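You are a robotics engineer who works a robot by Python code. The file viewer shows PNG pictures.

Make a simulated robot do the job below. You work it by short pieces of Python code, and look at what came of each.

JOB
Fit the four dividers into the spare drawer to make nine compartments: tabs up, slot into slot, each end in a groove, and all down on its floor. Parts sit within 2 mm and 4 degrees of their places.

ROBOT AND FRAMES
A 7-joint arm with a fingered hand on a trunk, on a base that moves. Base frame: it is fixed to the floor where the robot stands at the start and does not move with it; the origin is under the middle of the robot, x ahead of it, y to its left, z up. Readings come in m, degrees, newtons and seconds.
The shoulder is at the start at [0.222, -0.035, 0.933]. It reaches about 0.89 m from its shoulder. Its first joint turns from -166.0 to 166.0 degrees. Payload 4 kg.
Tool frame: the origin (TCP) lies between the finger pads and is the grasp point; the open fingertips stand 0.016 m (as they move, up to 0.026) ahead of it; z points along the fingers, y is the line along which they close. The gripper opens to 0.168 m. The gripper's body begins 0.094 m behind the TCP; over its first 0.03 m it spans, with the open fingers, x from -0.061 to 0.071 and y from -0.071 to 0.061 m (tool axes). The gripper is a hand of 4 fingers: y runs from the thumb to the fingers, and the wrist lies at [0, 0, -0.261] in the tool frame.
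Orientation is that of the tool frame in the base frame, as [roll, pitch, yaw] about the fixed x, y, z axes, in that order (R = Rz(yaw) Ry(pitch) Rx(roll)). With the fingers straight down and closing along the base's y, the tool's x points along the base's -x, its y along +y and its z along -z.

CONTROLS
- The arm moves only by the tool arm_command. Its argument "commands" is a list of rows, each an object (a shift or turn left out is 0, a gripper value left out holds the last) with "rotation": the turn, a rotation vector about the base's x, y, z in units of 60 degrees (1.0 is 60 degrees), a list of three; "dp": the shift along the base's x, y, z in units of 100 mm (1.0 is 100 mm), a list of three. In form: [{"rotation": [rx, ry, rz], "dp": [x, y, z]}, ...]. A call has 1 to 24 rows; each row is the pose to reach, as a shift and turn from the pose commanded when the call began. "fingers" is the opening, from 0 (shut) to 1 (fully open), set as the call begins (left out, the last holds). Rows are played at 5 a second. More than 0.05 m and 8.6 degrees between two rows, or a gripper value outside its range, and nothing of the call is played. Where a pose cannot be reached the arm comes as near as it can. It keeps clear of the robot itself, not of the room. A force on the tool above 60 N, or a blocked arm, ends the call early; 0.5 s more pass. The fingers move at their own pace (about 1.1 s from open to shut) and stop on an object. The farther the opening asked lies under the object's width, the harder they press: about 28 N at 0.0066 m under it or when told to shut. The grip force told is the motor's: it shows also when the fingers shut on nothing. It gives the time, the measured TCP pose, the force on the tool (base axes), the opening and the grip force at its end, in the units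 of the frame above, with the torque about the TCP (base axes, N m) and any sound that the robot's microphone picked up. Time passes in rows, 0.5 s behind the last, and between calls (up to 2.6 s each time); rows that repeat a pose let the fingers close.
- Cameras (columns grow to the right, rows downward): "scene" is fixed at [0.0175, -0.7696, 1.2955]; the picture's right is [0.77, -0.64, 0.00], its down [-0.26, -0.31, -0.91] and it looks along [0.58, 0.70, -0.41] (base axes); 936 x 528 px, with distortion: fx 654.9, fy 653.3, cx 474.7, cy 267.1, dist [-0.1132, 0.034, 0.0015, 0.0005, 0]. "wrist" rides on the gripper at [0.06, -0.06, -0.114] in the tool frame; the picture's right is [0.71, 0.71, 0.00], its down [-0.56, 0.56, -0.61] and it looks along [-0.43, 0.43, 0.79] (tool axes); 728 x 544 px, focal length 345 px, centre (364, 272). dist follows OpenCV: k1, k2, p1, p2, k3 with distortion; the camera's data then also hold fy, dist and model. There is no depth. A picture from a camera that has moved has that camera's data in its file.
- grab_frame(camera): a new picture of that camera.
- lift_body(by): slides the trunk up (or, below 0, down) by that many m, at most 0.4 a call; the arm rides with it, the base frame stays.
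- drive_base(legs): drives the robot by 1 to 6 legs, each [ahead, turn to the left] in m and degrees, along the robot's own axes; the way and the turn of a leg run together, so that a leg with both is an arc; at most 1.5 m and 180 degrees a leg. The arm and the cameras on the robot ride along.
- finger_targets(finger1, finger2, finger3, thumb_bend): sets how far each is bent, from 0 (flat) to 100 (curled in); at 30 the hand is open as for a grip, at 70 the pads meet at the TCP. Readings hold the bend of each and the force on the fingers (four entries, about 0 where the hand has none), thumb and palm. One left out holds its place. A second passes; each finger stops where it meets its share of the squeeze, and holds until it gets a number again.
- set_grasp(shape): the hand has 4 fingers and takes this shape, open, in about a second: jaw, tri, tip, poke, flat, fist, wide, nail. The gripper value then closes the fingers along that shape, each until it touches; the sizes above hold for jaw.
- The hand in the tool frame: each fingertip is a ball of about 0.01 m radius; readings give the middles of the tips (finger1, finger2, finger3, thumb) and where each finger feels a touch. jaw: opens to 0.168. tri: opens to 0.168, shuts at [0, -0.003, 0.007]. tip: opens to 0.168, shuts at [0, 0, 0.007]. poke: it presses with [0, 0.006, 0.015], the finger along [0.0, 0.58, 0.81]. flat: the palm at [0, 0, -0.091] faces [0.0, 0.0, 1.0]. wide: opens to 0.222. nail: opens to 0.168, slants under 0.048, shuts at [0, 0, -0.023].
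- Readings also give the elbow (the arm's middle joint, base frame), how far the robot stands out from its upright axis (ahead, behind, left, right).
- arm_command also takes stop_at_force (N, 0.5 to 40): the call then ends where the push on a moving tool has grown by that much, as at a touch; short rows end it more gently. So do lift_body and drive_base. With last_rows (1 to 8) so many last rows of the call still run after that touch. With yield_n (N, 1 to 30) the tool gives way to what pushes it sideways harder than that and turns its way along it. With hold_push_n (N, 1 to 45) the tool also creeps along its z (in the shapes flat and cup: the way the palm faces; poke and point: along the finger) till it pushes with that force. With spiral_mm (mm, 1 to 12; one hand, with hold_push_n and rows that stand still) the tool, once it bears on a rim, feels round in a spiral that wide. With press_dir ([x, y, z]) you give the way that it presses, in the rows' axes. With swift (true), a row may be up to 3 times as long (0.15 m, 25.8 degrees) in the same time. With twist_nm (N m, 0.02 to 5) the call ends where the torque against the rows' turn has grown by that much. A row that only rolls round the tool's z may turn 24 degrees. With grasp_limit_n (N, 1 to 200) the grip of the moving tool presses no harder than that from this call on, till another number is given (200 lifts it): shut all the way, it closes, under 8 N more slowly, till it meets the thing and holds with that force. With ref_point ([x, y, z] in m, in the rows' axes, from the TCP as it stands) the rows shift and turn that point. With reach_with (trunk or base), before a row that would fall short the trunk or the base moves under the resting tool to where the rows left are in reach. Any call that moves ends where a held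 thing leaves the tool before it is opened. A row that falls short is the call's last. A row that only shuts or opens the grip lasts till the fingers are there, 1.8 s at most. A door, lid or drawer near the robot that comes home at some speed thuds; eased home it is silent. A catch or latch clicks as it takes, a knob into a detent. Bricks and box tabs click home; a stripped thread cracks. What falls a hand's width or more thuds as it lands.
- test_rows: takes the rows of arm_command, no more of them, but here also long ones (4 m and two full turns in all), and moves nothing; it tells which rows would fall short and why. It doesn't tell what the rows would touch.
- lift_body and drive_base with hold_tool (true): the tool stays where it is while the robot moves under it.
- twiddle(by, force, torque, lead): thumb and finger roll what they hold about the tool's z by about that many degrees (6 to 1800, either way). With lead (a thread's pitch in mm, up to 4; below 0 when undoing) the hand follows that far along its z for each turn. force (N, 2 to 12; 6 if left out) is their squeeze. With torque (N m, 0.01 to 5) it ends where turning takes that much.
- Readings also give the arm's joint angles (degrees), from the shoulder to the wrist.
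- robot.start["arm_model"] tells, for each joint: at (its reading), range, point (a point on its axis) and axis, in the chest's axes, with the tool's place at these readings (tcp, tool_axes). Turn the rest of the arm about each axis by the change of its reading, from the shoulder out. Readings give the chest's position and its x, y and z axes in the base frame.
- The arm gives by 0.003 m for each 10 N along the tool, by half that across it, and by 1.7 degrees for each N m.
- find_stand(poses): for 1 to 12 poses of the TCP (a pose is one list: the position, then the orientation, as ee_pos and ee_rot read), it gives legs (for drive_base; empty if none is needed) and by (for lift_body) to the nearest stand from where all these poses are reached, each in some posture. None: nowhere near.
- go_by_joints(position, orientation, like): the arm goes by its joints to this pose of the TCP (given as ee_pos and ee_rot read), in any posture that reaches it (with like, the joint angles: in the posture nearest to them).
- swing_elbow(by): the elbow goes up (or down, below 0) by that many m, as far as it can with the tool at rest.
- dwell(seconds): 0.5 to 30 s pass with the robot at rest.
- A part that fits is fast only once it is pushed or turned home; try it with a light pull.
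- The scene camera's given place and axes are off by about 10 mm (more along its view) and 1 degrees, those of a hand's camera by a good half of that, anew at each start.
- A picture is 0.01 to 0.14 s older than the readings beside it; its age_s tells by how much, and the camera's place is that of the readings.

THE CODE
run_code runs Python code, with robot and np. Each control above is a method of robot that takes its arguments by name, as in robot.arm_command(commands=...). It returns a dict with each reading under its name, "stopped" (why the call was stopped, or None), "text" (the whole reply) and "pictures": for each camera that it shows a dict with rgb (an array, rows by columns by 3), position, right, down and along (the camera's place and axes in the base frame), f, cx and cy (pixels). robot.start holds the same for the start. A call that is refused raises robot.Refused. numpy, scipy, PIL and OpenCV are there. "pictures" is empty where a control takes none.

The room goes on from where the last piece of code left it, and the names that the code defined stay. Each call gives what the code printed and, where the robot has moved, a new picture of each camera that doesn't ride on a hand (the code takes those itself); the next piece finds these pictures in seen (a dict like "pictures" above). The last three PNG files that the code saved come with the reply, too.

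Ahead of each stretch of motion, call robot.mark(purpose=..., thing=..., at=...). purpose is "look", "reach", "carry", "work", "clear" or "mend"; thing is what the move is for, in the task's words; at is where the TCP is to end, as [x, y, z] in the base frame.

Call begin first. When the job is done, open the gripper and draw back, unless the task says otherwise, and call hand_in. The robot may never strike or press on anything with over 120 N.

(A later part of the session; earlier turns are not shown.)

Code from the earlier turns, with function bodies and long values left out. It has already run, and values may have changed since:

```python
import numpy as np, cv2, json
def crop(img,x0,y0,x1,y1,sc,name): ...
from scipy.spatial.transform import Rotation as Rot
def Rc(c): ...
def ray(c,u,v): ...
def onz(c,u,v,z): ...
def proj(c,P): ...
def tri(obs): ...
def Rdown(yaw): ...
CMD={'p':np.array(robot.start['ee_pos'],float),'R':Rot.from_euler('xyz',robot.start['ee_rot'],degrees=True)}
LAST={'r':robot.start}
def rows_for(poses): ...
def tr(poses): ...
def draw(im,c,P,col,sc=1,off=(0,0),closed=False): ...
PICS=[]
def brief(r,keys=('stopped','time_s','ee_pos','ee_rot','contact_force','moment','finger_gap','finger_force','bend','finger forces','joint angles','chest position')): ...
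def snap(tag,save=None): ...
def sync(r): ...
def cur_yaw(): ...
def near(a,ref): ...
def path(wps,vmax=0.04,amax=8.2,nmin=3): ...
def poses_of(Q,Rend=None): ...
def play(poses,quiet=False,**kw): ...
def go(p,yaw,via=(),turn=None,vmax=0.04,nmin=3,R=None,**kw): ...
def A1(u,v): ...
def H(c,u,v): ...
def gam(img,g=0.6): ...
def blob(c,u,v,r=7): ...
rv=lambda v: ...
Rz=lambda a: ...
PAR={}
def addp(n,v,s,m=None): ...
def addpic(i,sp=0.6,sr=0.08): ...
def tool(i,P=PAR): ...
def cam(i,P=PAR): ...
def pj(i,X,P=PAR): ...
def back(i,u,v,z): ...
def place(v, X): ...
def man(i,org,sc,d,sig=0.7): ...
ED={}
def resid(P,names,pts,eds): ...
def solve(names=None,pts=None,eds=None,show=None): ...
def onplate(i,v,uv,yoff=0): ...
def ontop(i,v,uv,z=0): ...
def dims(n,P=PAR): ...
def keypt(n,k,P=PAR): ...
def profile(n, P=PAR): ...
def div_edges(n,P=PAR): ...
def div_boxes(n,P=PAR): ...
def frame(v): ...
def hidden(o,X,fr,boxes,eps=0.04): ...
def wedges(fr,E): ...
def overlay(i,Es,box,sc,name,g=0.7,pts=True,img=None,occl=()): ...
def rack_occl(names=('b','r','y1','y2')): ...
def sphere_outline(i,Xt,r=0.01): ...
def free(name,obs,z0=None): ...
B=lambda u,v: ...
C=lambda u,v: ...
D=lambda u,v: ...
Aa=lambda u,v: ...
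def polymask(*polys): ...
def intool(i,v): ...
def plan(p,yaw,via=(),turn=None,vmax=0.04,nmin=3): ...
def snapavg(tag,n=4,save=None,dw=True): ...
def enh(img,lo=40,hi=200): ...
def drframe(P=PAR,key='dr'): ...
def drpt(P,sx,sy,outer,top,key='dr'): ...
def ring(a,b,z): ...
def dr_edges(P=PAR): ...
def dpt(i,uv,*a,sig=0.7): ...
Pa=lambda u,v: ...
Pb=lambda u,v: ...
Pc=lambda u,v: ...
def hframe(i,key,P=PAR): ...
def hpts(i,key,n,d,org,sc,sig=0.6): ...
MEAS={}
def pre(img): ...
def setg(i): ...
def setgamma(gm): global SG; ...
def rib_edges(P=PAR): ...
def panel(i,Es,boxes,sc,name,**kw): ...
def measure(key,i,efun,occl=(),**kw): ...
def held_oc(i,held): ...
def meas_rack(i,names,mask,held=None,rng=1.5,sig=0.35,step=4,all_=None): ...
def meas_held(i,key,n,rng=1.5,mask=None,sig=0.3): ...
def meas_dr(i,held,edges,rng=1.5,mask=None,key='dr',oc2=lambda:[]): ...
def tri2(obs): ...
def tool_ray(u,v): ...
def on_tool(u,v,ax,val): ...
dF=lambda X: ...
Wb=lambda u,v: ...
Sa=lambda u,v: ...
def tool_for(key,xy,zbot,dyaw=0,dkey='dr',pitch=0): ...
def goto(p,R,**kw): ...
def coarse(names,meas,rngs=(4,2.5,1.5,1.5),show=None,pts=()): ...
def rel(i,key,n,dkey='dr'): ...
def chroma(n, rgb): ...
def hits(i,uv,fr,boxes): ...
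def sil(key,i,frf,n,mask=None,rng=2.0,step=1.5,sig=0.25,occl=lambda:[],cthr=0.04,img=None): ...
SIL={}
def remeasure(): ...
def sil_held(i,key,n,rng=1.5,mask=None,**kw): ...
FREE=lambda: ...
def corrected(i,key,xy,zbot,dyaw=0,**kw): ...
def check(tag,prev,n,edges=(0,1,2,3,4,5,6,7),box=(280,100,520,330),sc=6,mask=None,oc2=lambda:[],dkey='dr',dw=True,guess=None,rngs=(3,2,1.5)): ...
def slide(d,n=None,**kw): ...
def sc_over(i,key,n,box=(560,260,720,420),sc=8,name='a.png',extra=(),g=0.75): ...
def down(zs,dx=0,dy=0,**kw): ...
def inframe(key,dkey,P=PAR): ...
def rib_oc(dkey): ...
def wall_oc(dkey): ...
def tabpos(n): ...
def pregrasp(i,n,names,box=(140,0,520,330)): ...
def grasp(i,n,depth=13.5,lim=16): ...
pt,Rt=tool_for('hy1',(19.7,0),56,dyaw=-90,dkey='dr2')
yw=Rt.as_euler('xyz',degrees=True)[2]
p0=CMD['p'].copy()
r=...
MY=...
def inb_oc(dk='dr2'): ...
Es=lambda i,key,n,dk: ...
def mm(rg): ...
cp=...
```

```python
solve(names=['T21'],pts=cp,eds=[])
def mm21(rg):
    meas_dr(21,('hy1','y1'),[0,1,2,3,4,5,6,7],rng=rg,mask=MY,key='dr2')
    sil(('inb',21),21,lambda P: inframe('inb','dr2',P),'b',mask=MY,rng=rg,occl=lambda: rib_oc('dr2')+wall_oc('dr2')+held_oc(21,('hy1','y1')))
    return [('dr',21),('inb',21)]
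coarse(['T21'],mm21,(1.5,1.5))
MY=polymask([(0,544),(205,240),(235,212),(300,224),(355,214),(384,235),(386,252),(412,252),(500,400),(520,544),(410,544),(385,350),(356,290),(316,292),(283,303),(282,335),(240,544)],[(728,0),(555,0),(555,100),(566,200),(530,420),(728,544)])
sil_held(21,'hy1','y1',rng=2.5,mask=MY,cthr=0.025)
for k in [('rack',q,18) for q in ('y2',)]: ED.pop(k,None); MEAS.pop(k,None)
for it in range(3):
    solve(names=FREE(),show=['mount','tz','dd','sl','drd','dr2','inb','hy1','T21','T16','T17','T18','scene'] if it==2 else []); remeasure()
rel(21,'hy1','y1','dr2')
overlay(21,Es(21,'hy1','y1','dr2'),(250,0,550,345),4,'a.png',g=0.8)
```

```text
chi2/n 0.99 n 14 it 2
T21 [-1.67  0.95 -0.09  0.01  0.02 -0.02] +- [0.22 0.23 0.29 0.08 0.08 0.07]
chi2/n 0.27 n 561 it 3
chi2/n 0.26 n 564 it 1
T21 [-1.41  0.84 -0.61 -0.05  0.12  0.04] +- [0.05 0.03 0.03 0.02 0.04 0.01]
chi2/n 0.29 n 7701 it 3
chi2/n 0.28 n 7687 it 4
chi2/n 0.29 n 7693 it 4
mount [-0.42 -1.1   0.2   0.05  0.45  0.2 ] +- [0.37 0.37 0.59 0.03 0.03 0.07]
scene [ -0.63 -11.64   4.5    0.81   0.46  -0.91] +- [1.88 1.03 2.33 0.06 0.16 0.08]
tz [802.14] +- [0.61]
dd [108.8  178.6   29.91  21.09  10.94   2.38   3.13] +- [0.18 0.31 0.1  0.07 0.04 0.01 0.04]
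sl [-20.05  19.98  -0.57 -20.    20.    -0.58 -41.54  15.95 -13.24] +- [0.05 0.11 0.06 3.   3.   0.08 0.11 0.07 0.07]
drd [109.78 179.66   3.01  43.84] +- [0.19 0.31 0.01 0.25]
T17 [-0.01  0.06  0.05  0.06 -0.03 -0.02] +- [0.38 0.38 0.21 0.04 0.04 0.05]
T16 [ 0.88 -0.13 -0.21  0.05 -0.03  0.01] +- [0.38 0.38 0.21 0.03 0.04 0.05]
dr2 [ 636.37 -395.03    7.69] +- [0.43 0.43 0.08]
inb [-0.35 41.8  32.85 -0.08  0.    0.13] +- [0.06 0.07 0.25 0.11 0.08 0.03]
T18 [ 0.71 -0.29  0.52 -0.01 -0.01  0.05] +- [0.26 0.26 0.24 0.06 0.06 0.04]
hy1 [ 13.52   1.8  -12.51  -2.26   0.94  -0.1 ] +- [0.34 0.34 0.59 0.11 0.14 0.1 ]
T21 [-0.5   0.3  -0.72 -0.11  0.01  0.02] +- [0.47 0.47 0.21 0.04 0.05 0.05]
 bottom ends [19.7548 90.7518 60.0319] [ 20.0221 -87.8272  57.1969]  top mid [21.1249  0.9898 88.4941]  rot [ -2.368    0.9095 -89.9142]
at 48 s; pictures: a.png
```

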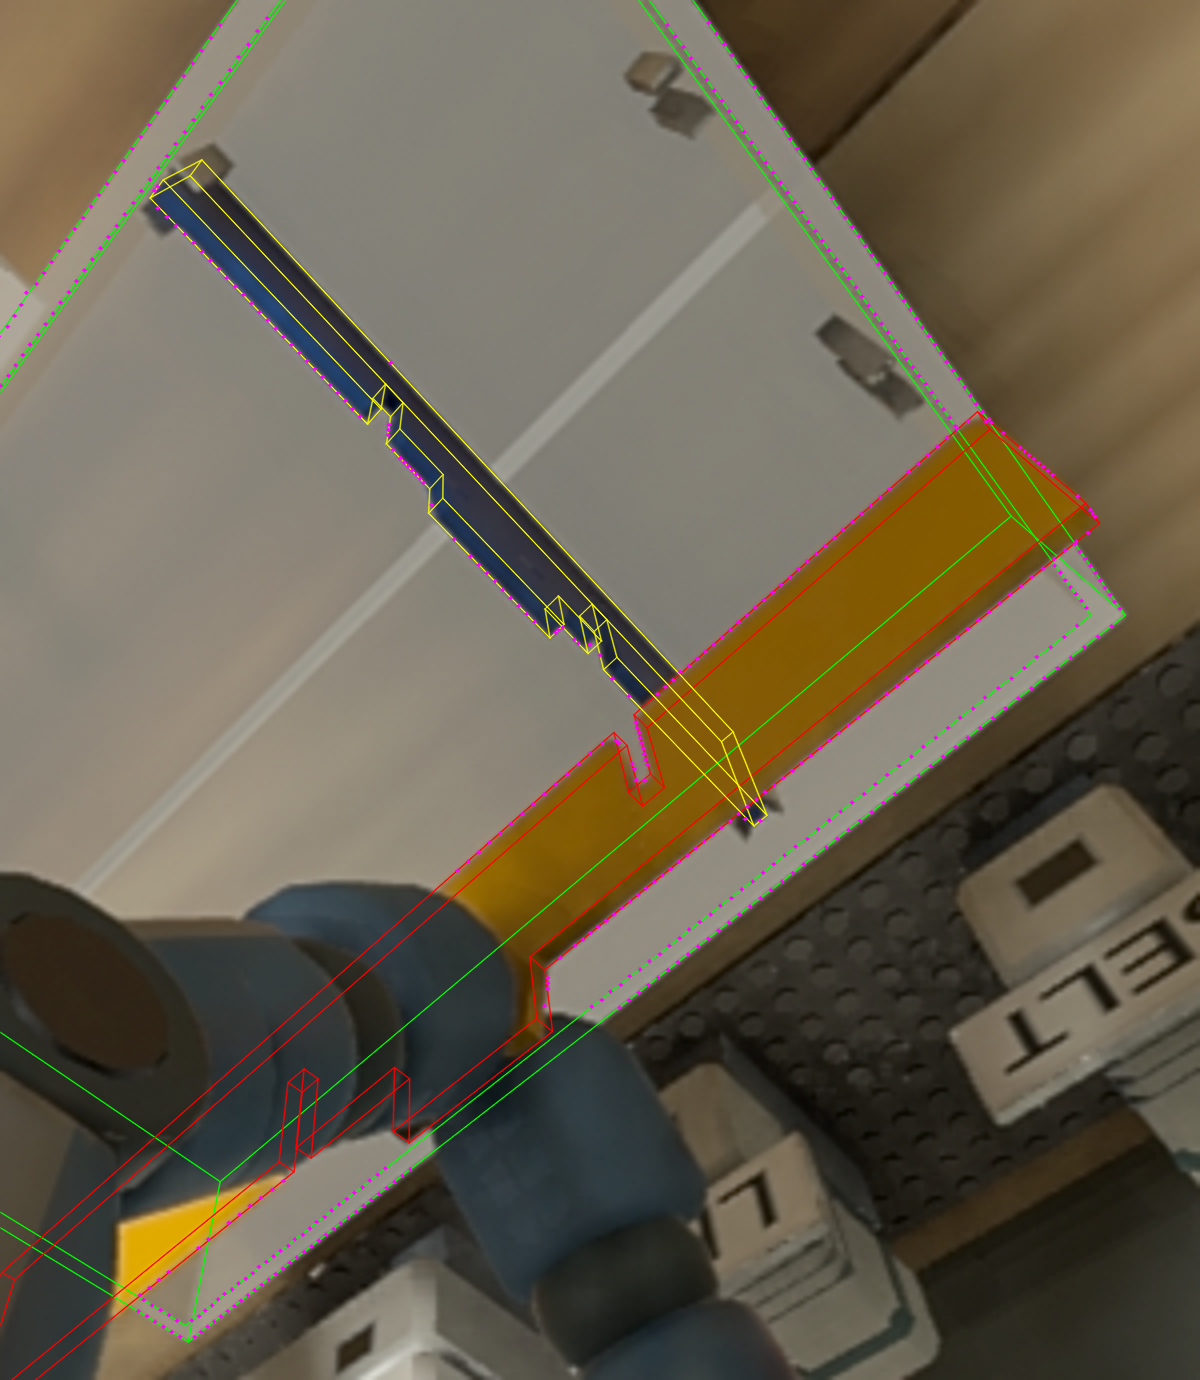

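```python
def scene_held(i,key,n,dk,rng=2,oc=lambda:[]):
    img=pre(PICS[i]['S']); PICS[i]['Sg']=img
    hm=np.zeros(img.shape[:2],np.uint8); p,R=tool(i)
    for t,rad in [(t,17) for t in PICS[i]['tips']]+[((0,-0.025,-0.012),16),((0,0.025,-0.012),14)]:
        q=pj('S',p+R@np.array(t))[0]; cv2.circle(hm,(int(q[0]),int(q[1])),rad,1,-1)
    sil(('S',key,i),'S',lambda P: hframe(i,key,P),n,mask=hm>0,rng=rng,sig=0.4,img=img,occl=lambda: wall_oc(dk)+oc(),step=1.5); SIL.pop(('S',key,i))
    return ('S',key,i)
k=scene_held(21,'hy1','y1','dr2'); e=ED[k]; res=((pj('S',e[1](PAR))-e[2])*e[3]).sum(1)
for q,rr,nn in list(zip(e[2],res,e[3]))[::6]: print(np.round(q),np.round(nn,1),round(rr,2))
solve(names=['hy1'],pts=[],eds=[ED[k],ED[('hy1',21)]]); rel(21,'hy1','y1','dr2')
ED.pop(k)
```

```text
[604. 335.] [-0.4  0.9] 0.2
[612. 338.] [-0.4  0.9] -0.08
[621. 341.] [-0.4  0.9] 0.25
[629. 344.] [-0.4  0.9] 0.1
[648. 352.] [-0.4  0.9] -0.06
[664. 358.] [-0.4  0.9] -0.06
[680. 363.] [-0.4  0.9] 0.88
[700. 371.] [-0.4  0.9] 0.48
[717. 378.] [-0.4  0.9] 0.41
[602. 326.] [-1.  -0.1] -0.99
[730. 378.] [1.  0.2] 0.73
[707. 348.] [ 0.3 -0.9] -2.01
[624. 320.] [ 0.3 -0.9] -0.39
chi2/n 0.64 n 235 it 3
hy1 [ 13.45   1.61 -12.12  -2.21   0.71  -0.22] +- [0.03 0.05 0.09 0.05 0.09 0.05]
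 bottom ends [19.7592 90.6987 60.0561] [ 19.6867 -87.8907  57.9637]  top mid [20.9357  1.0534 88.8922]  rot [ -2.3241   0.6713 -90.0233]
at 48 s; pictures: none, as the robot has not moved
```

```python
def check2(tag,prev,n,dk,placed,mask,box=(250,0,550,345),sc=4,guess=None,edges=(0,1,2,3,4,5,6,7),dw=True,inside=False,useS=True):
    i=snapavg(tag,dw=dw); setg(i); key=f'h{i}'
    addp(key,PAR[prev],[1.5,1.5,1.0,1.5,1.0,1.0])
    if guess is not None: PAR[f'T{i}']=guess.copy()
    poc=lambda skip=None: [(inframe(k,dk),div_boxes(m)) for k,m in placed if k!=skip]
    def m2_(rg): sil_held(i,key,n,rng=rg,mask=mask,cthr=0.025,occl=lambda: (poc()+rib_oc(dk)+wall_oc(dk))); return [(key,i)]
    def m1_(rg):
        meas_dr(i,(key,n),list(edges),rng=rg,mask=mask,key=dk,oc2=poc)
        for k,m in placed: sil((k,i),i,lambda P,k=k: inframe(k,dk,P),m,mask=mask,rng=rg,occl=lambda k=k: rib_oc(dk)+wall_oc(dk)+held_oc(i,(key,n))+poc(k))
        return [('dr',i)]+([] if inside else [(k,i) for k,m in placed])
    coarse([key],m2_,(3,2,1.5),show=[]); coarse([f'T{i}'],m1_,(2,1.5,1.5))
    if useS:
        k=scene_held(i,key,n,dk,oc=poc); solve(names=[key],pts=[],eds=[ED[q] for q in (k,(key,i)) if q in ED]); ED.pop(k,None)
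    else: print(key,PAR[key])
    rel(i,key,n,dk)
    overlay(i,[(wedges(drframe(PAR,dk),dr_edges()),(0,255,0)),(wedges(hframe(i,key),div_edges(n)),(255,0,0))]+[(wedges(inframe(k,dk),div_edges(m)),(0,255,255)) for k,m in placed],box,sc,'a.png',g=0.8)
    return i,key
pt,Rt=corrected(21,'hy1',(19.8,0.1),46.8,dyaw=-90,dkey='dr2'); print(pt-CMD['p'],(Rt*CMD['R'].inv()).as_rotvec(degrees=True))
r=goto(pt,Rt,nmin=4)
i,key=check2('V2 y1','hy1','y1','dr2',[('inb','b')],MY,guess=PAR['T21'])
```

```text
[-0.0015 -0.001  -0.0124] [-0.3544 -2.393   0.0097]
{'stopped': None, 'time_s': 49.0, 'ee_pos': [0.6524, -0.3789, 0.8919], 'ee_rot': [177.5, 0.4, 97.7], 'contact_force': [-0.4, -0.7, -0.9], 'moment': [0.0, -0.01, 0.01], 'finger_gap': 0.0013, 'finger_force': 16.0, 'bend': [27.0, 71.0, 27.0, 72.0], 'finger forces': [0.0, 14.7, 0.1, 0.0, 14.7, 0.0], 'joint angles': [75.6, -91.1, 68.7, 20.6, -24.6, 88.2, -2.3], 'chest position': [0.1336, -0.041, 1.0507]}
EXTRA ['touch: [-, [-0.0001, 0.0016, 0.0049], -, [-0.0005, 0.0009, 0.0063]]', "joints allow a turn about the tool's z of: [190.0, -220.0]"]
{'ee_pos': [0.6525, -0.379, 0.8917], 'ee_rot': [177.7, 0.2, 97.7], 'mean force': [-0.13, -0.41, 0.01], 'bend': [27.0, 71.0, 27.0, 71.0], 'finger forces': [0.1, 14.6, 0.1, 0.0, 14.6, 0.0]}
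pic 22 V2 y1
chi2/n 0.31 n 162 it 2
chi2/n 0.34 n 162 it 2
chi2/n 0.20 n 162 it 1
chi2/n 0.07 n 581 it 2
chi2/n 0.08 n 576 it 0
chi2/n 0.08 n 576 it 0
T22 [-0.41  0.15 -0.51 -0.1  -0.01 -0.  ] +- [0.03 0.02 0.03 0.02 0.03 0.01]
chi2/n 0.53 n 240 it 2
h22 [ 13.53   1.53 -12.28  -1.96   0.9   -0.13] +- [0.03 0.06 0.1  0.05 0.09 0.05]
 bottom ends [20.2522 90.1212 47.7564] [ 19.9799 -88.4732  46.1595]  top mid [19.9028  0.5569 76.865 ]  rot [  0.4076   0.5123 -90.0874]
at 49 s; pictures: scene, a.png
```

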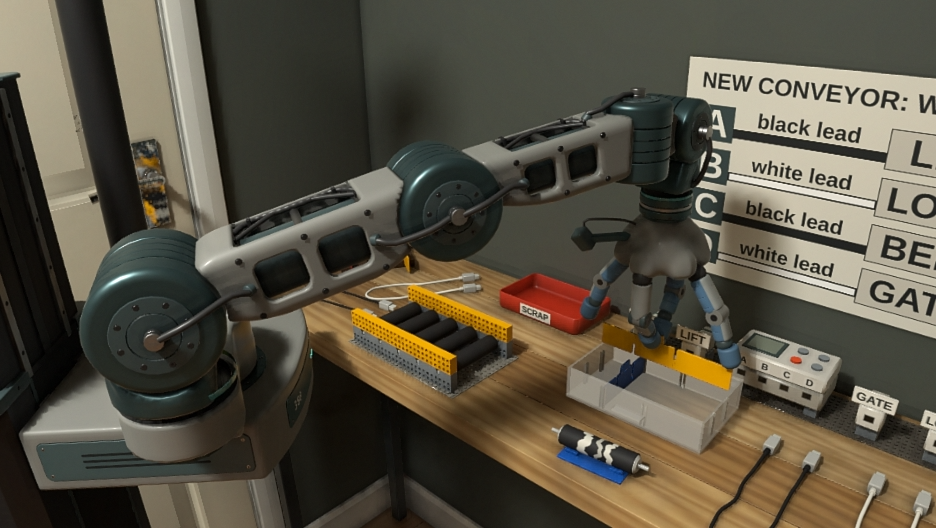

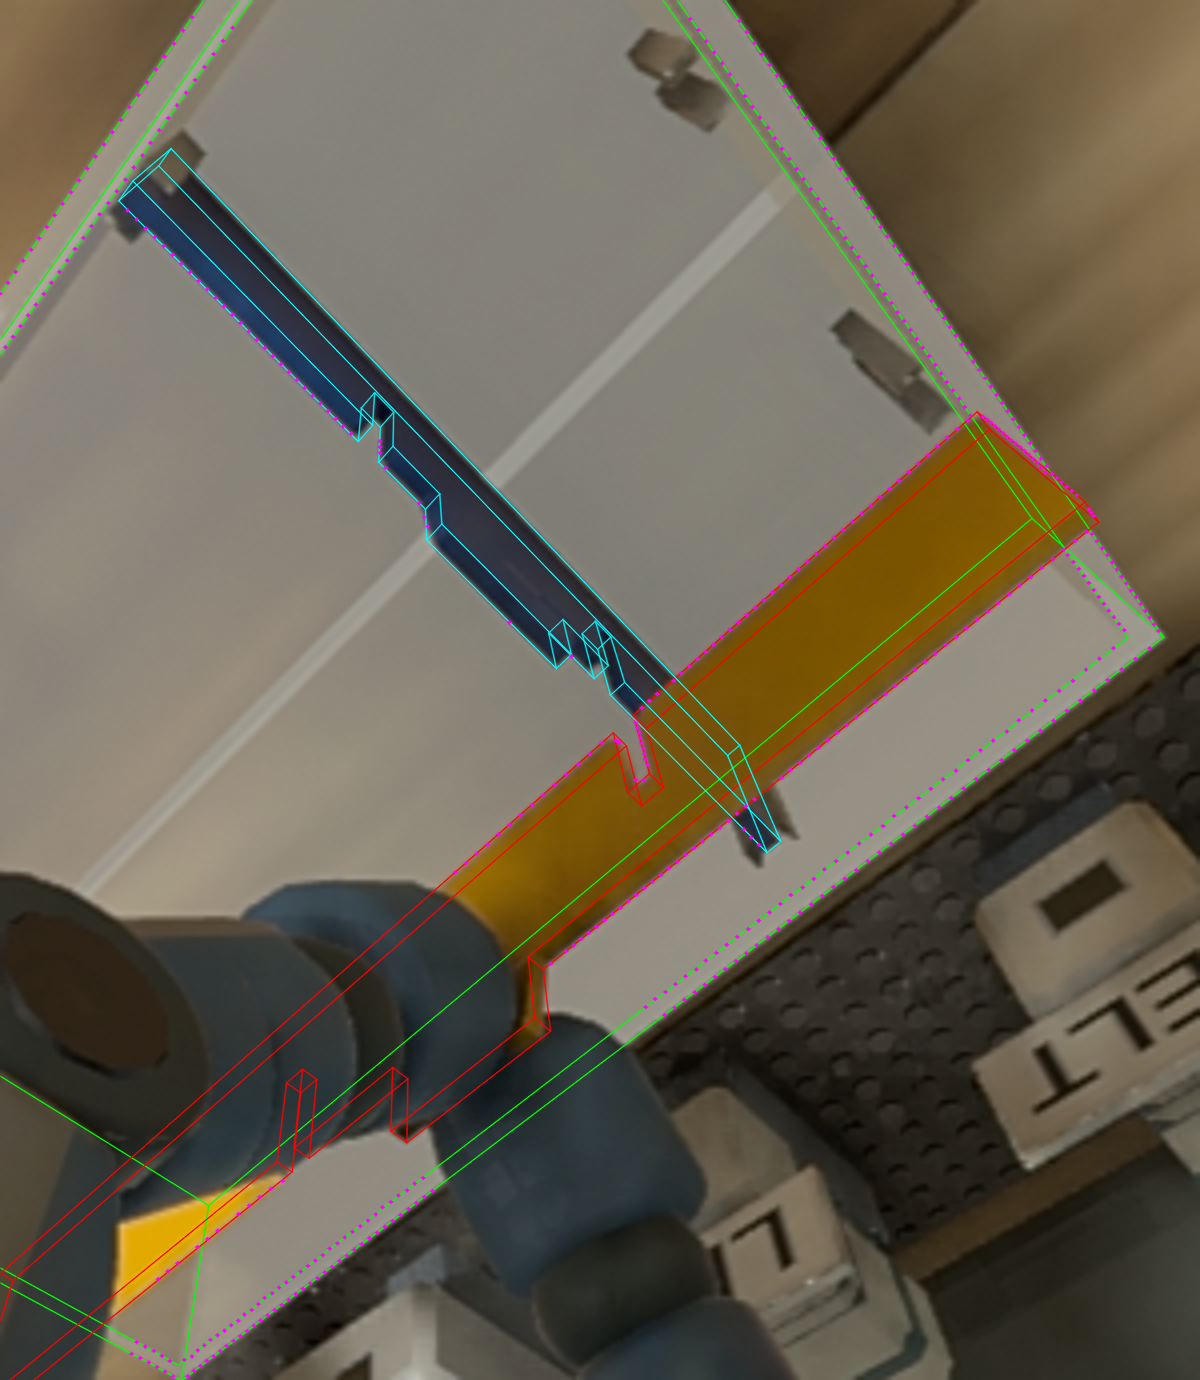

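```python
r=slide((-0.25,-0.85,-3.0),n=2)
i,key=check2('V3 y1','h22','y1','dr2',[('inb','b')],MY,guess=PAR['T22'],box=(380,40,550,240),sc=7)
```

```text
{'stopped': None, 'time_s': 50.2, 'ee_pos': [0.6535, -0.38, 0.8873], 'ee_rot': [177.7, 0.2, 97.7], 'contact_force': [-0.3, -0.4, -0.3], 'moment': [-0.05, 0.0, 0.04], 'finger_gap': 0.0011, 'finger_force': 16.3, 'bend': [27.0, 71.0, 27.0, 71.0], 'finger forces': [0.0, 14.5, 0.1, 0.0, 14.6, 0.0], 'joint angles': [75.9, -91.3, 69.5, 19.9, -24.6, 88.2, -2.4], 'chest position': [0.1339, -0.041, 1.0507]}
EXTRA ['touch: [-, [-0.0004, 0.0018, 0.0052], -, [-0.0005, -0.0011, 0.0061]]', "joints allow a turn about the tool's z of: [190.0, -220.0]"]
{'ee_pos': [0.6534, -0.3799, 0.8875], 'ee_rot': [177.7, 0.2, 97.7], 'mean force': [-0.13, 0.27, -0.38], 'bend': [27.0, 71.0, 27.0, 71.0], 'finger forces': [0.0, 14.6, 0.1, 0.1, 14.5, 0.0]}
pic 23 V3 y1
chi2/n 0.31 n 164 it 2
chi2/n 0.38 n 166 it 1
chi2/n 0.28 n 165 it 1
chi2/n 0.96 n 599 it 3
chi2/n 0.09 n 592 it 1
chi2/n 0.09 n 596 it 0
T23 [-0.92  0.05 -0.3  -0.14 -0.05  0.03] +- [0.03 0.02 0.02 0.02 0.03 0.01]
chi2/n 0.49 n 241 it 3
h23 [ 13.57   1.58 -12.39  -1.94   1.01  -0.07] +- [0.03 0.06 0.1  0.05 0.09 0.05]
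 bottom ends [20.006  89.6619 44.0761] [ 19.9411 -88.929   42.1149]  top mid [19.7592  0.0381 73.002 ]  rot [  0.4105   0.6292 -90.0208]
at 51 s; pictures: scene, a.png
```

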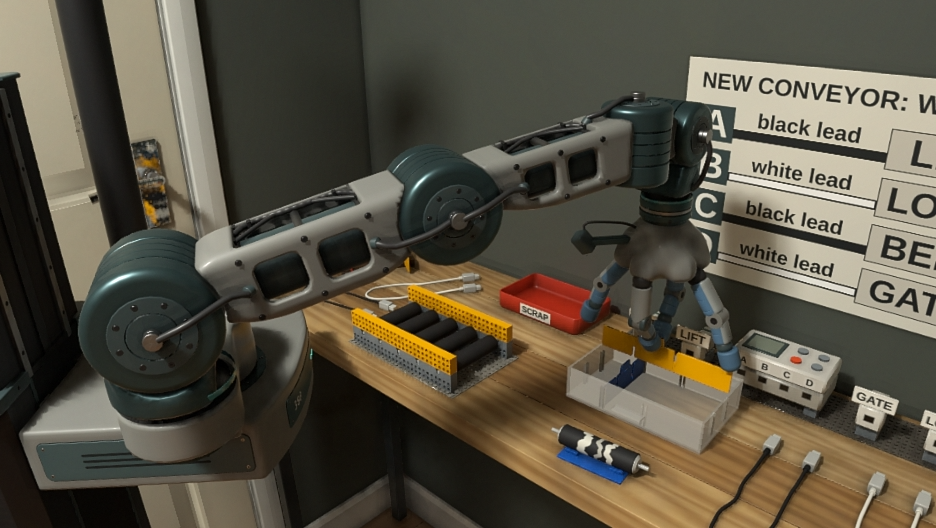

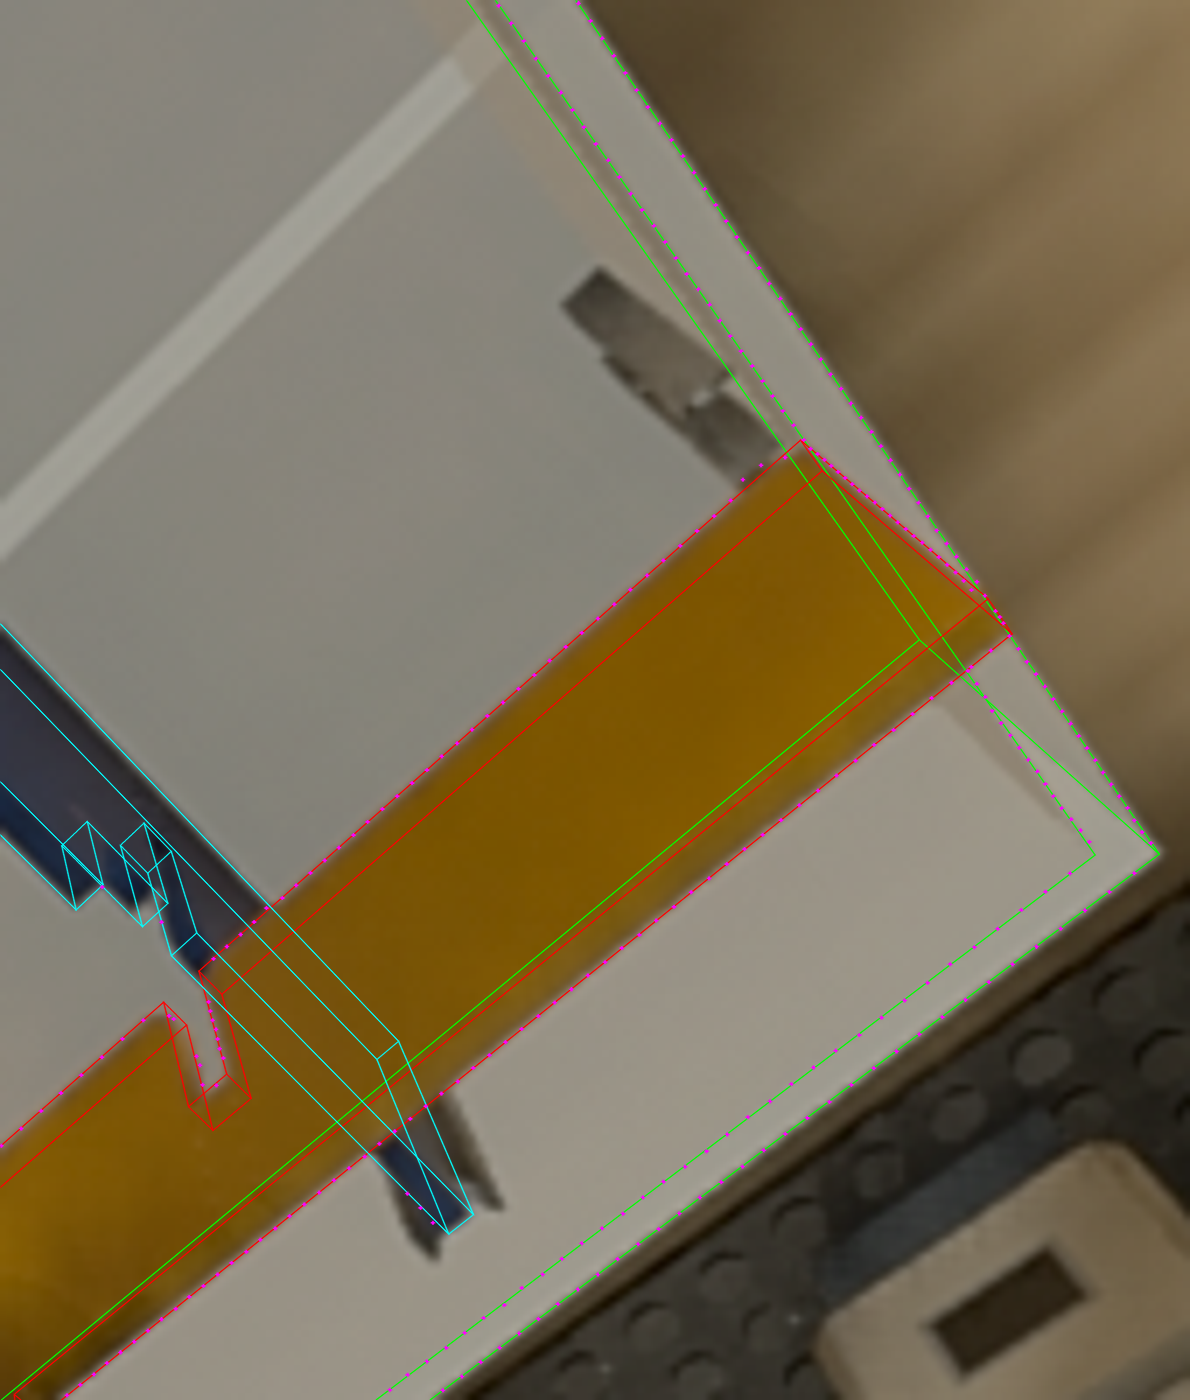

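```python
p0=CMD['p'].copy(); Rd=drframe(PAR,'dr2')[1]
rows=[(p0+Rd@np.array(d)/1000,CMD['R']) for d in [(-0.1,-0.35,-0.2),(-0.1,-0.4,-2),(-0.1,-0.4,-5),(-0.1,-0.3,-8.5),(-0.1,-0.3,-12),(-0.1,-0.3,-16),(-0.1,-0.3,-19.5),(-0.1,-0.3,-22)]]
r=play(rows,stop_at_force=3)
i,key=check2('V4 y1','h23','y1','dr2',[('inb','b')],MY,guess=PAR['T23'],box=(380,40,550,240),sc=7,inside=True)
sc_over(i,None,'y1',box=(560,280,780,440),sc=6,name='b.png')
```

```text
STOP stopped in row 8: the force on the tool changed by as much as was asked; the commanded pose now lies on the row's line, as far along as the tool got
{'stopped': "stopped in row 8: the force on the tool changed by as much as was asked; the commanded pose now lies on the row's line, as far along as the tool got", 'time_s': 52.7, 'ee_pos': [0.6521, -0.3799, 0.8721], 'ee_rot': [177.6, 0.2, 97.6], 'contact_force': [0.2, 0.3, 1.3], 'moment': [0.01, -0.01, 0.0], 'finger_gap': 0.0011, 'finger_force': 15.9, 'bend': [27.0, 71.0, 27.0, 71.0], 'finger forces': [0.0, 15.0, 0.1, 0.0, 15.0, 0.0], 'joint angles': [77.1, -92.3, 72.7, 16.8, -24.6, 88.1, -2.6], 'chest position': [0.1337, -0.041, 1.0506]}
EXTRA ['touch: [-, [0.0003, 0.0023, 0.005], -, [0.0002, -0.0005, 0.0063]]', "joints allow a turn about the tool's z of: [190.0, -220.0]", "stopped in row 8: the force on the tool changed by as much as was asked; the commanded pose now lies on the row's line, as far along as the tool got"]
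{'ee_pos': [0.6521, -0.3799, 0.8721], 'ee_rot': [177.7, 0.3, 97.7], 'mean force': [0.03, -0.1, 1.57], 'bend': [27.0, 71.0, 27.0, 71.0], 'finger forces': [0.0, 15.0, 0.1, 0.1, 15.0, 0.1]}
pic 24 V4 y1
chi2/n 0.84 n 141 it 11
chi2/n 0.84 n 154 it 4
chi2/n 0.58 n 149 it 2
chi2/n 1.00 n 555 it 4
chi2/n 0.47 n 535 it 2
chi2/n 0.52 n 538 it 1
T24 [-0.53 -0.27  0.33 -0.11  0.13  0.12] +- [0.02 0.02 0.02 0.02 0.03 0.01]
chi2/n 0.51 n 216 it 1
h24 [ 13.12   1.63 -12.84  -1.9    3.9    0.22] +- [0.03 0.06 0.11 0.05 0.12 0.07]
 bottom ends [18.2005 90.4832 33.5064] [ 19.4602 -87.7902  22.756 ]  top mid [18.6888 -0.4548 57.9856]  rot [  0.2955   3.4508 -89.5952]
at 53 s; pictures: scene, a.png, b.png
```

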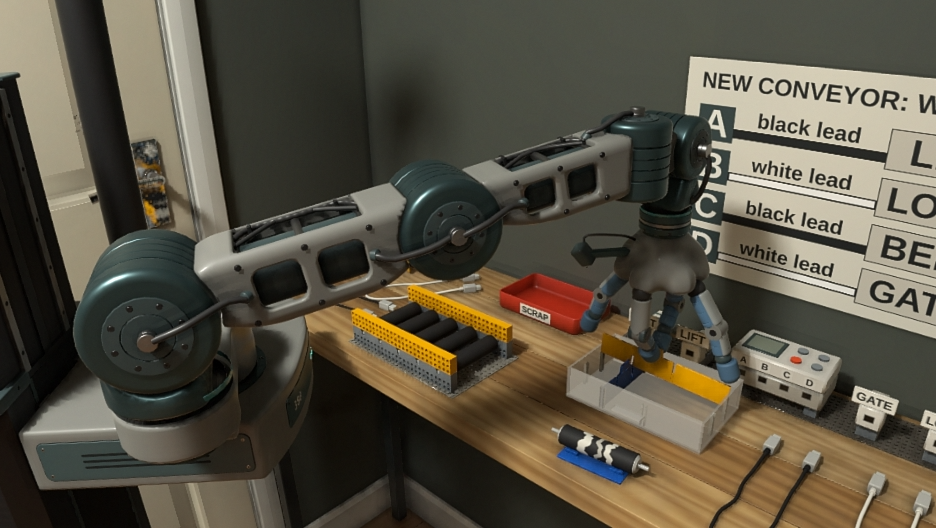

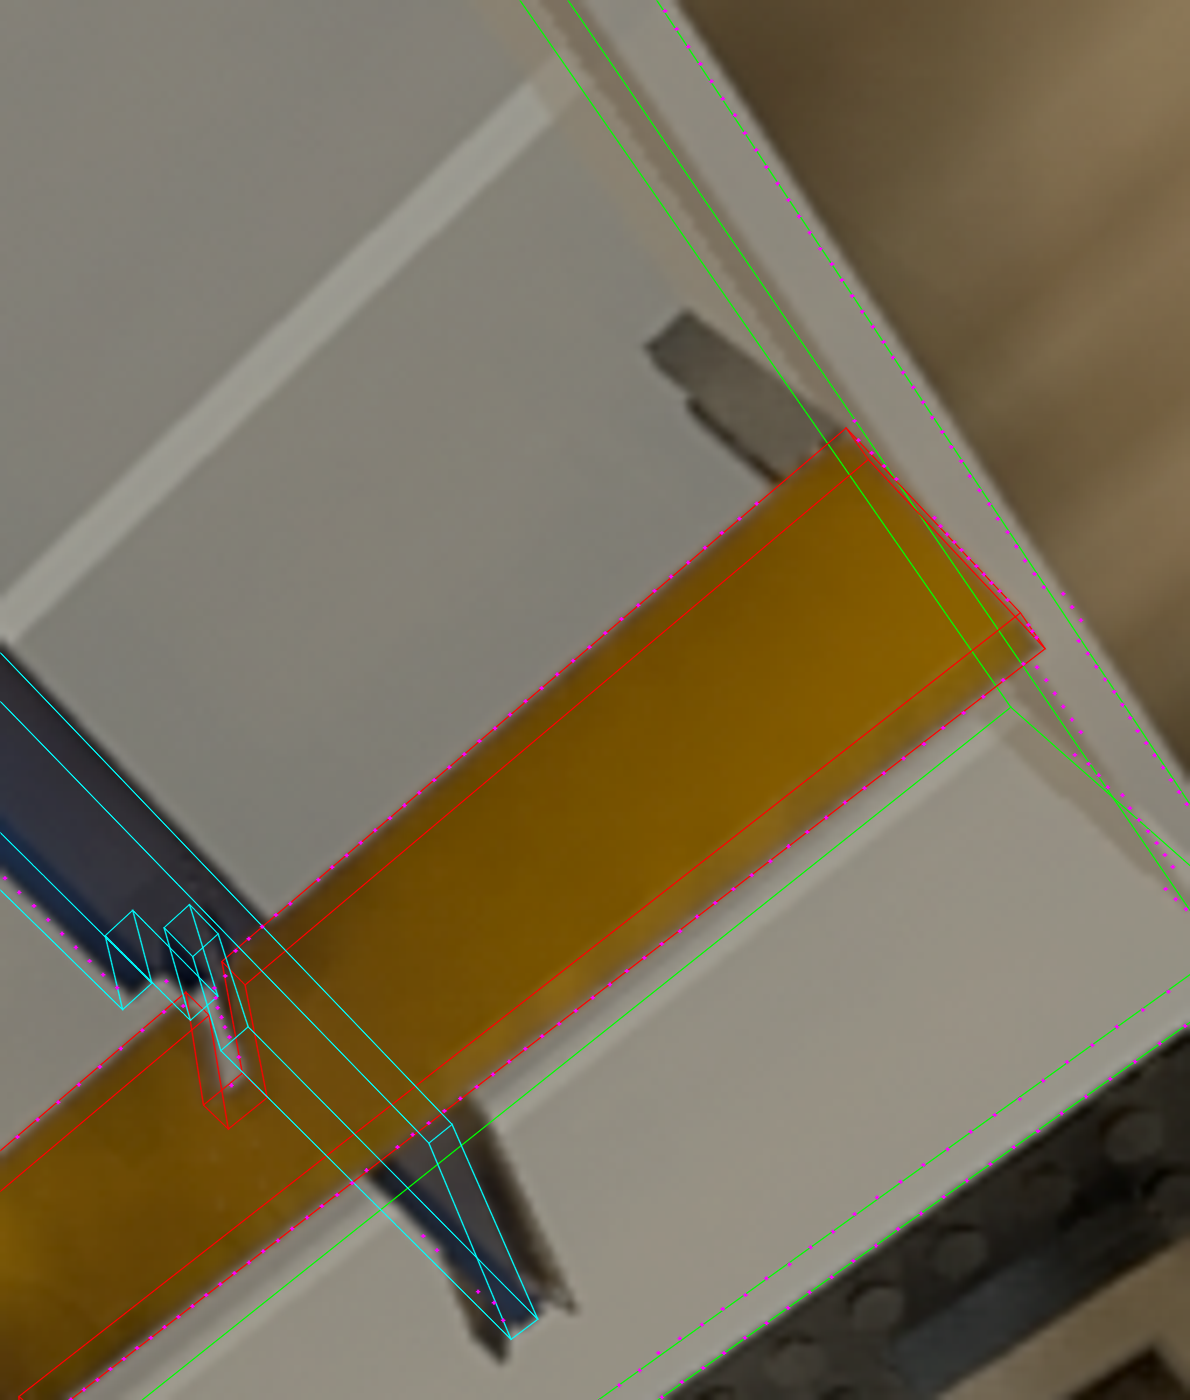

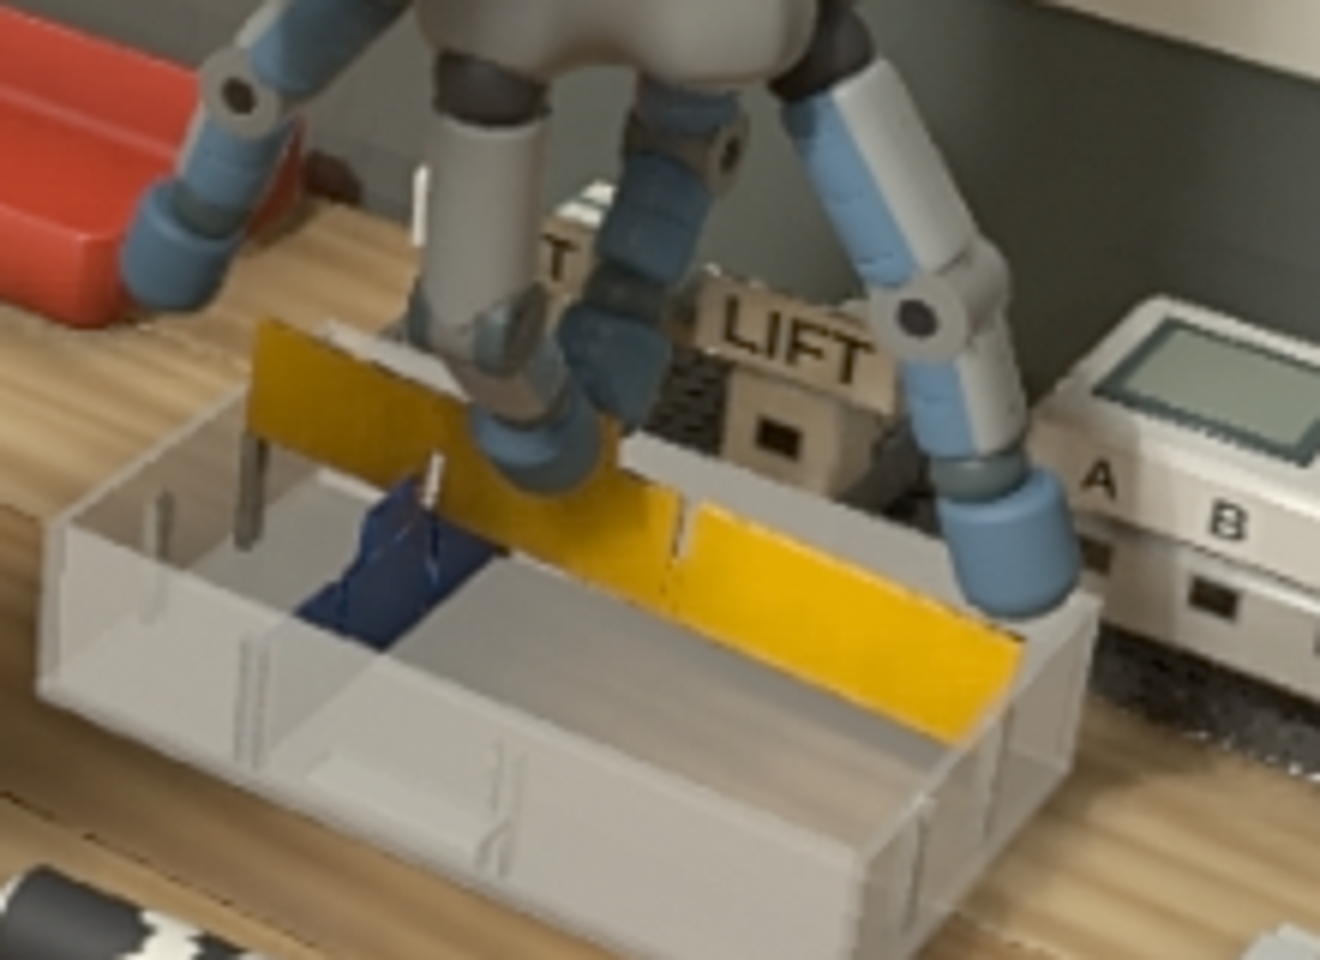

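```python
for k in [('dr',24),('inb',24)]: ED.pop(k,None); MEAS.pop(k,None); SIL.pop(k,None)
PAR['rib']=np.array([3.2,1.6,3.5,31.5,2.5,3.])
Er=[(wedges(drframe(PAR,'dr2'),rib_edges()),(0,255,0))]
panel(22,Er,[(400,0,440,40),(450,70,495,110),(268,28,308,68)],12,'a.png',g=1,img=enh(PICS[22]['rgb'],20,170))
overlay(24,[(wedges(drframe(PAR,'dr2'),dr_edges()),(0,255,0))]+Er,(100,0,620,380),3,'b.png',g=0.8,pts=False)
```

```text
at 53 s; pictures: a.png, b.png
```

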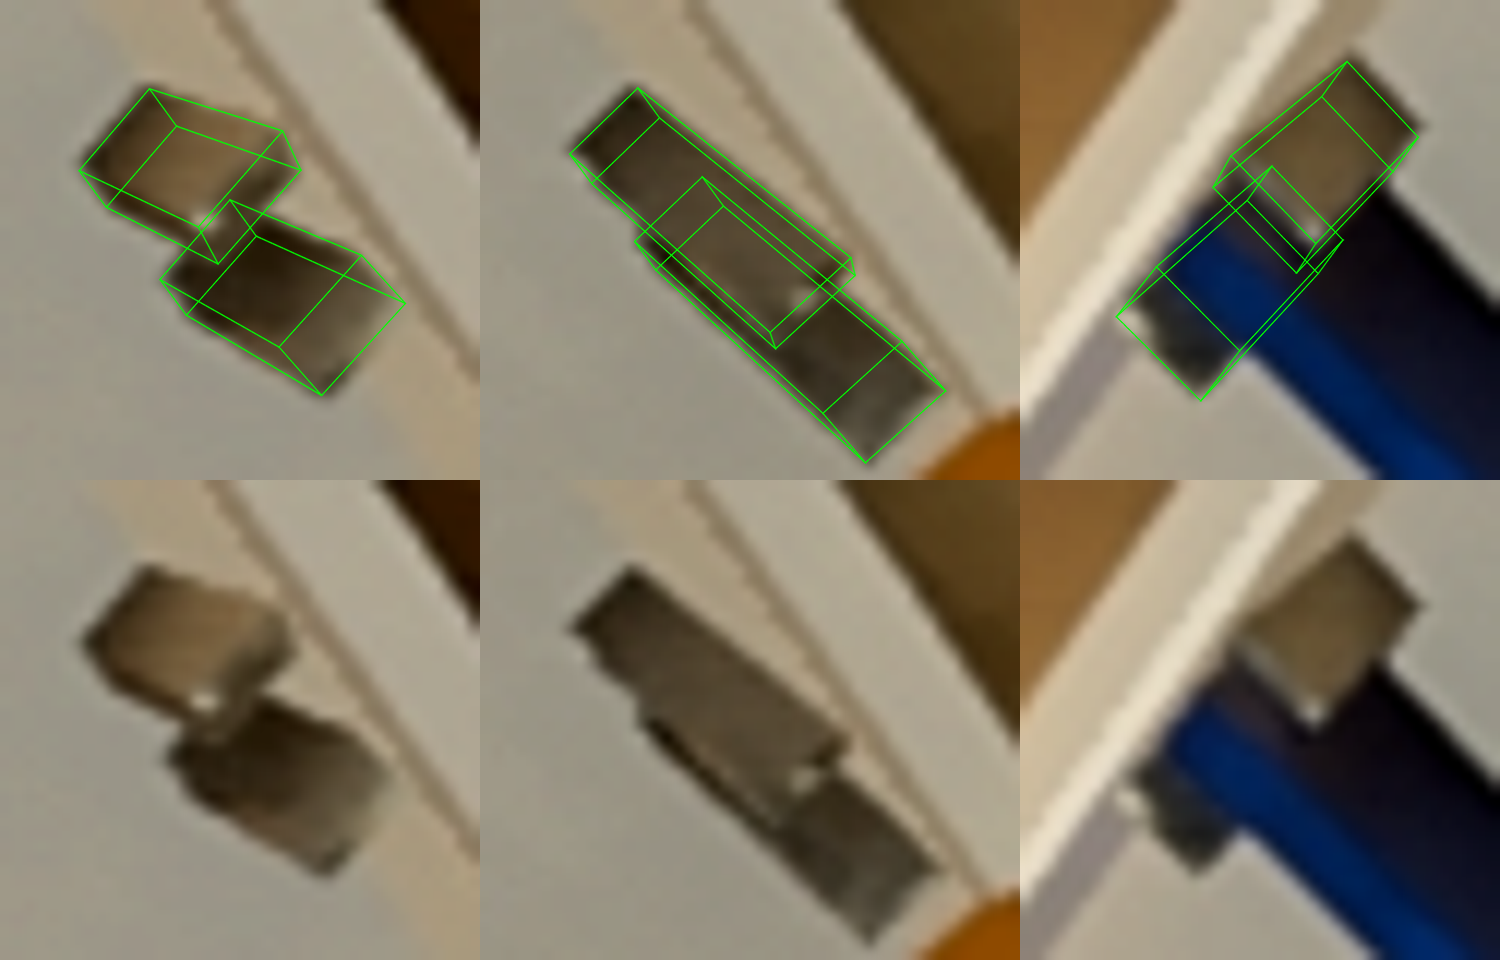

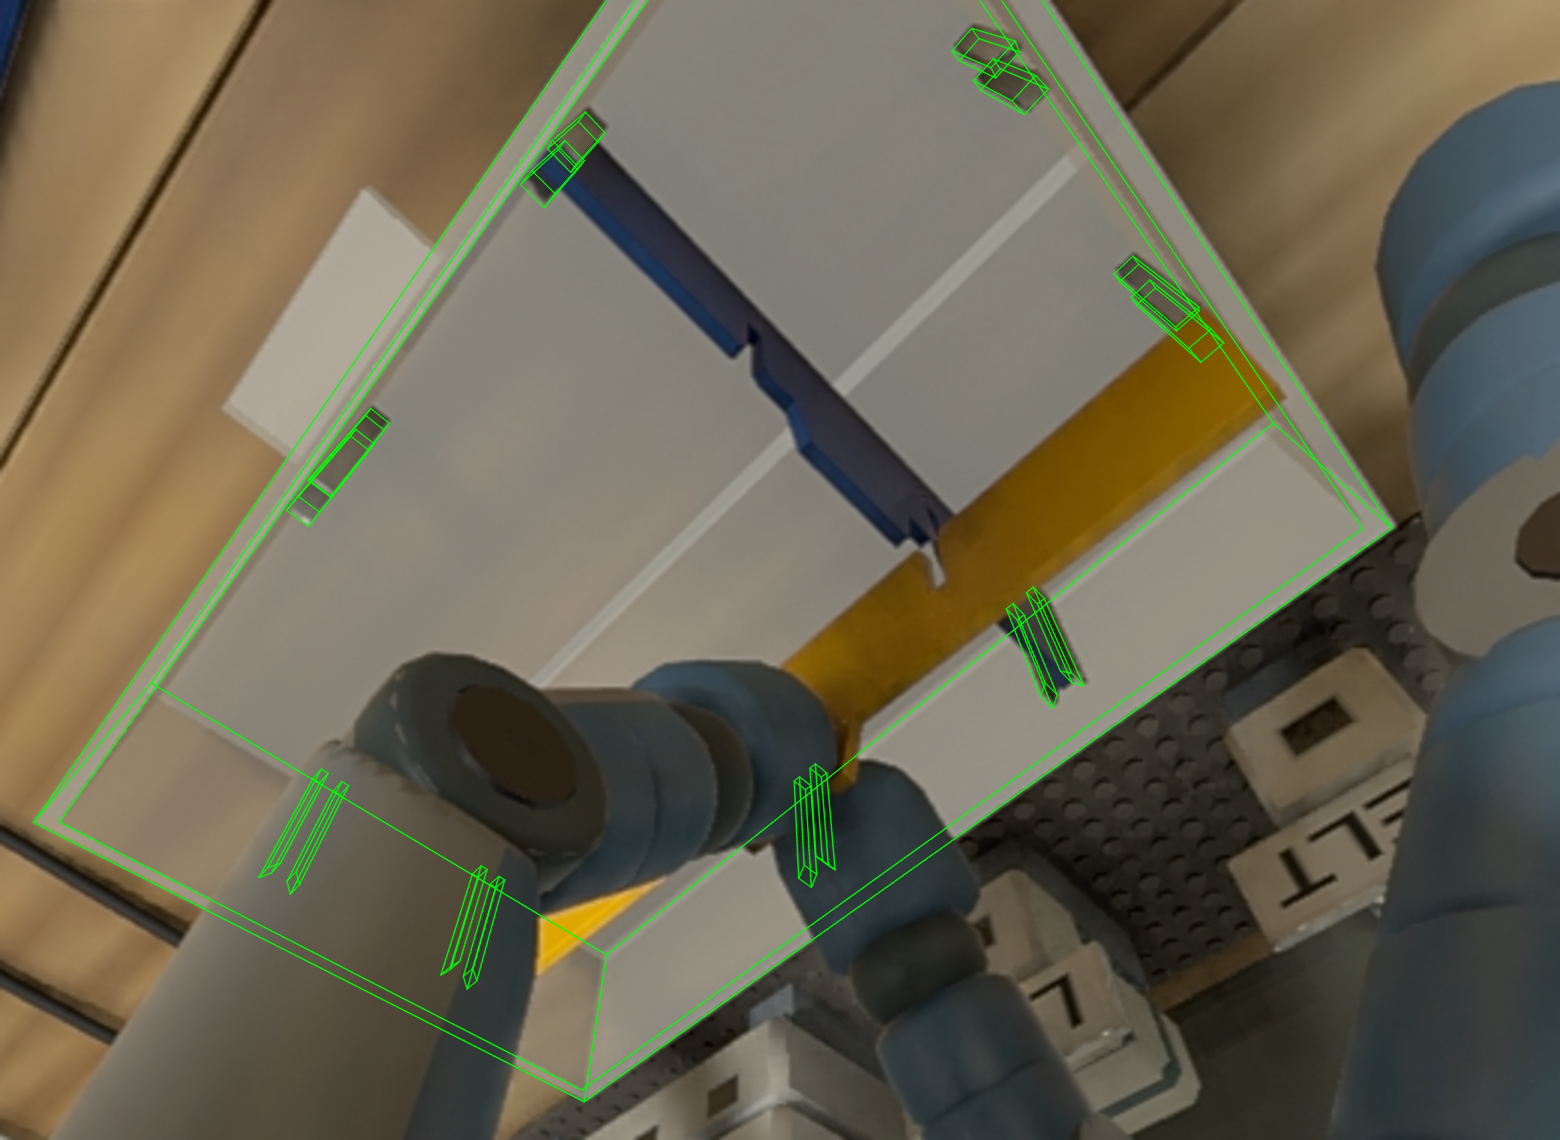

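```python
robot.mark(purpose='mend',thing='first long yellow divider',at=[0.653,-0.380,0.872])
pt,Rt=corrected(24,'h24',(20.0,0.3),31.6,dyaw=-90,dkey='dr2',pitch=2.2); print((pt-CMD['p'])*1000,(Rt*CMD['R'].inv()).as_rotvec(degrees=True))
from scipy.spatial.transform import Slerp
def glide(pt,Rt,fs,zs=None,**kw):
    p0=CMD['p'].copy(); S_=Slerp([0,1],Rot.concatenate([CMD['R'],Rt])); zs=fs if zs is None else zs
    return play([(np.r_[p0[:2]+(pt-p0)[:2]*a,p0[2]+(pt-p0)[2]*b],S_(a)) for a,b in zip(fs,zs)],**kw)
r=glide(pt,Rt,[0.25,0.65,1],[0.5,0.85,1])
i,key=check2('V5 y1','h24','y1','dr2',[('inb','b')],MY,guess=PAR['T24'],box=(380,40,550,240),sc=7,inside=True,edges=(0,1,2,3,4,5,7))
```

```text
[1.4666 0.0917 3.2201] [-1.2795  0.1205 -0.3903]
{'stopped': None, 'time_s': 54.0, 'ee_pos': [0.6541, -0.3813, 0.8745], 'ee_rot': [177.9, 1.6, 97.2], 'contact_force': [-0.6, -0.6, -1.0], 'moment': [0.02, 0.03, -0.01], 'finger_gap': 0.001, 'finger_force': 15.7, 'bend': [27.0, 71.0, 27.0, 71.0], 'finger forces': [0.1, 14.3, 0.1, 0.0, 14.5, 0.0], 'joint angles': [77.1, -93.0, 75.7, 10.5, -24.0, 91.4, -1.9], 'chest position': [0.134, -0.0411, 1.0506]}
EXTRA ['touch: [-, [-0.0008, 0.0023, 0.0052], -, [-0.0007, -0.0004, 0.0055]]', "joints allow a turn about the tool's z of: [190.0, -220.0]"]
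{'ee_pos': [0.654, -0.3812, 0.8748], 'ee_rot': [177.9, 1.6, 97.2], 'mean force': [0.14, 0.17, -1.5], 'bend': [27.0, 71.0, 27.0, 71.0], 'finger forces': [0.0, 14.4, 0.0, 0.0, 14.3, 0.0]}
pic 25 V5 y1
chi2/n 0.76 n 145 it 14
chi2/n 0.50 n 142 it 13
chi2/n 0.50 n 150 it 1
chi2/n 3.25 n 336 it 14
chi2/n 2.03 n 334 it 6
chi2/n 2.10 n 378 it 8
T25 [-1.92  0.38  0.03 -0.22 -0.64  0.27] +- [0.04 0.03 0.04 0.04 0.05 0.02]
chi2/n 0.71 n 219 it 2
h25 [ 12.91   1.84 -13.8   -0.95   5.55   0.32] +- [0.02 0.06 0.1  0.05 0.09 0.05]
 bottom ends [19.5438 89.8523 35.253 ] [ 20.4448 -88.3945  24.0347]  top mid [19.1259 -1.1533 59.481 ]  rot [  1.682    3.6012 -89.7104]
at 55 s; pictures: scene, a.png
```

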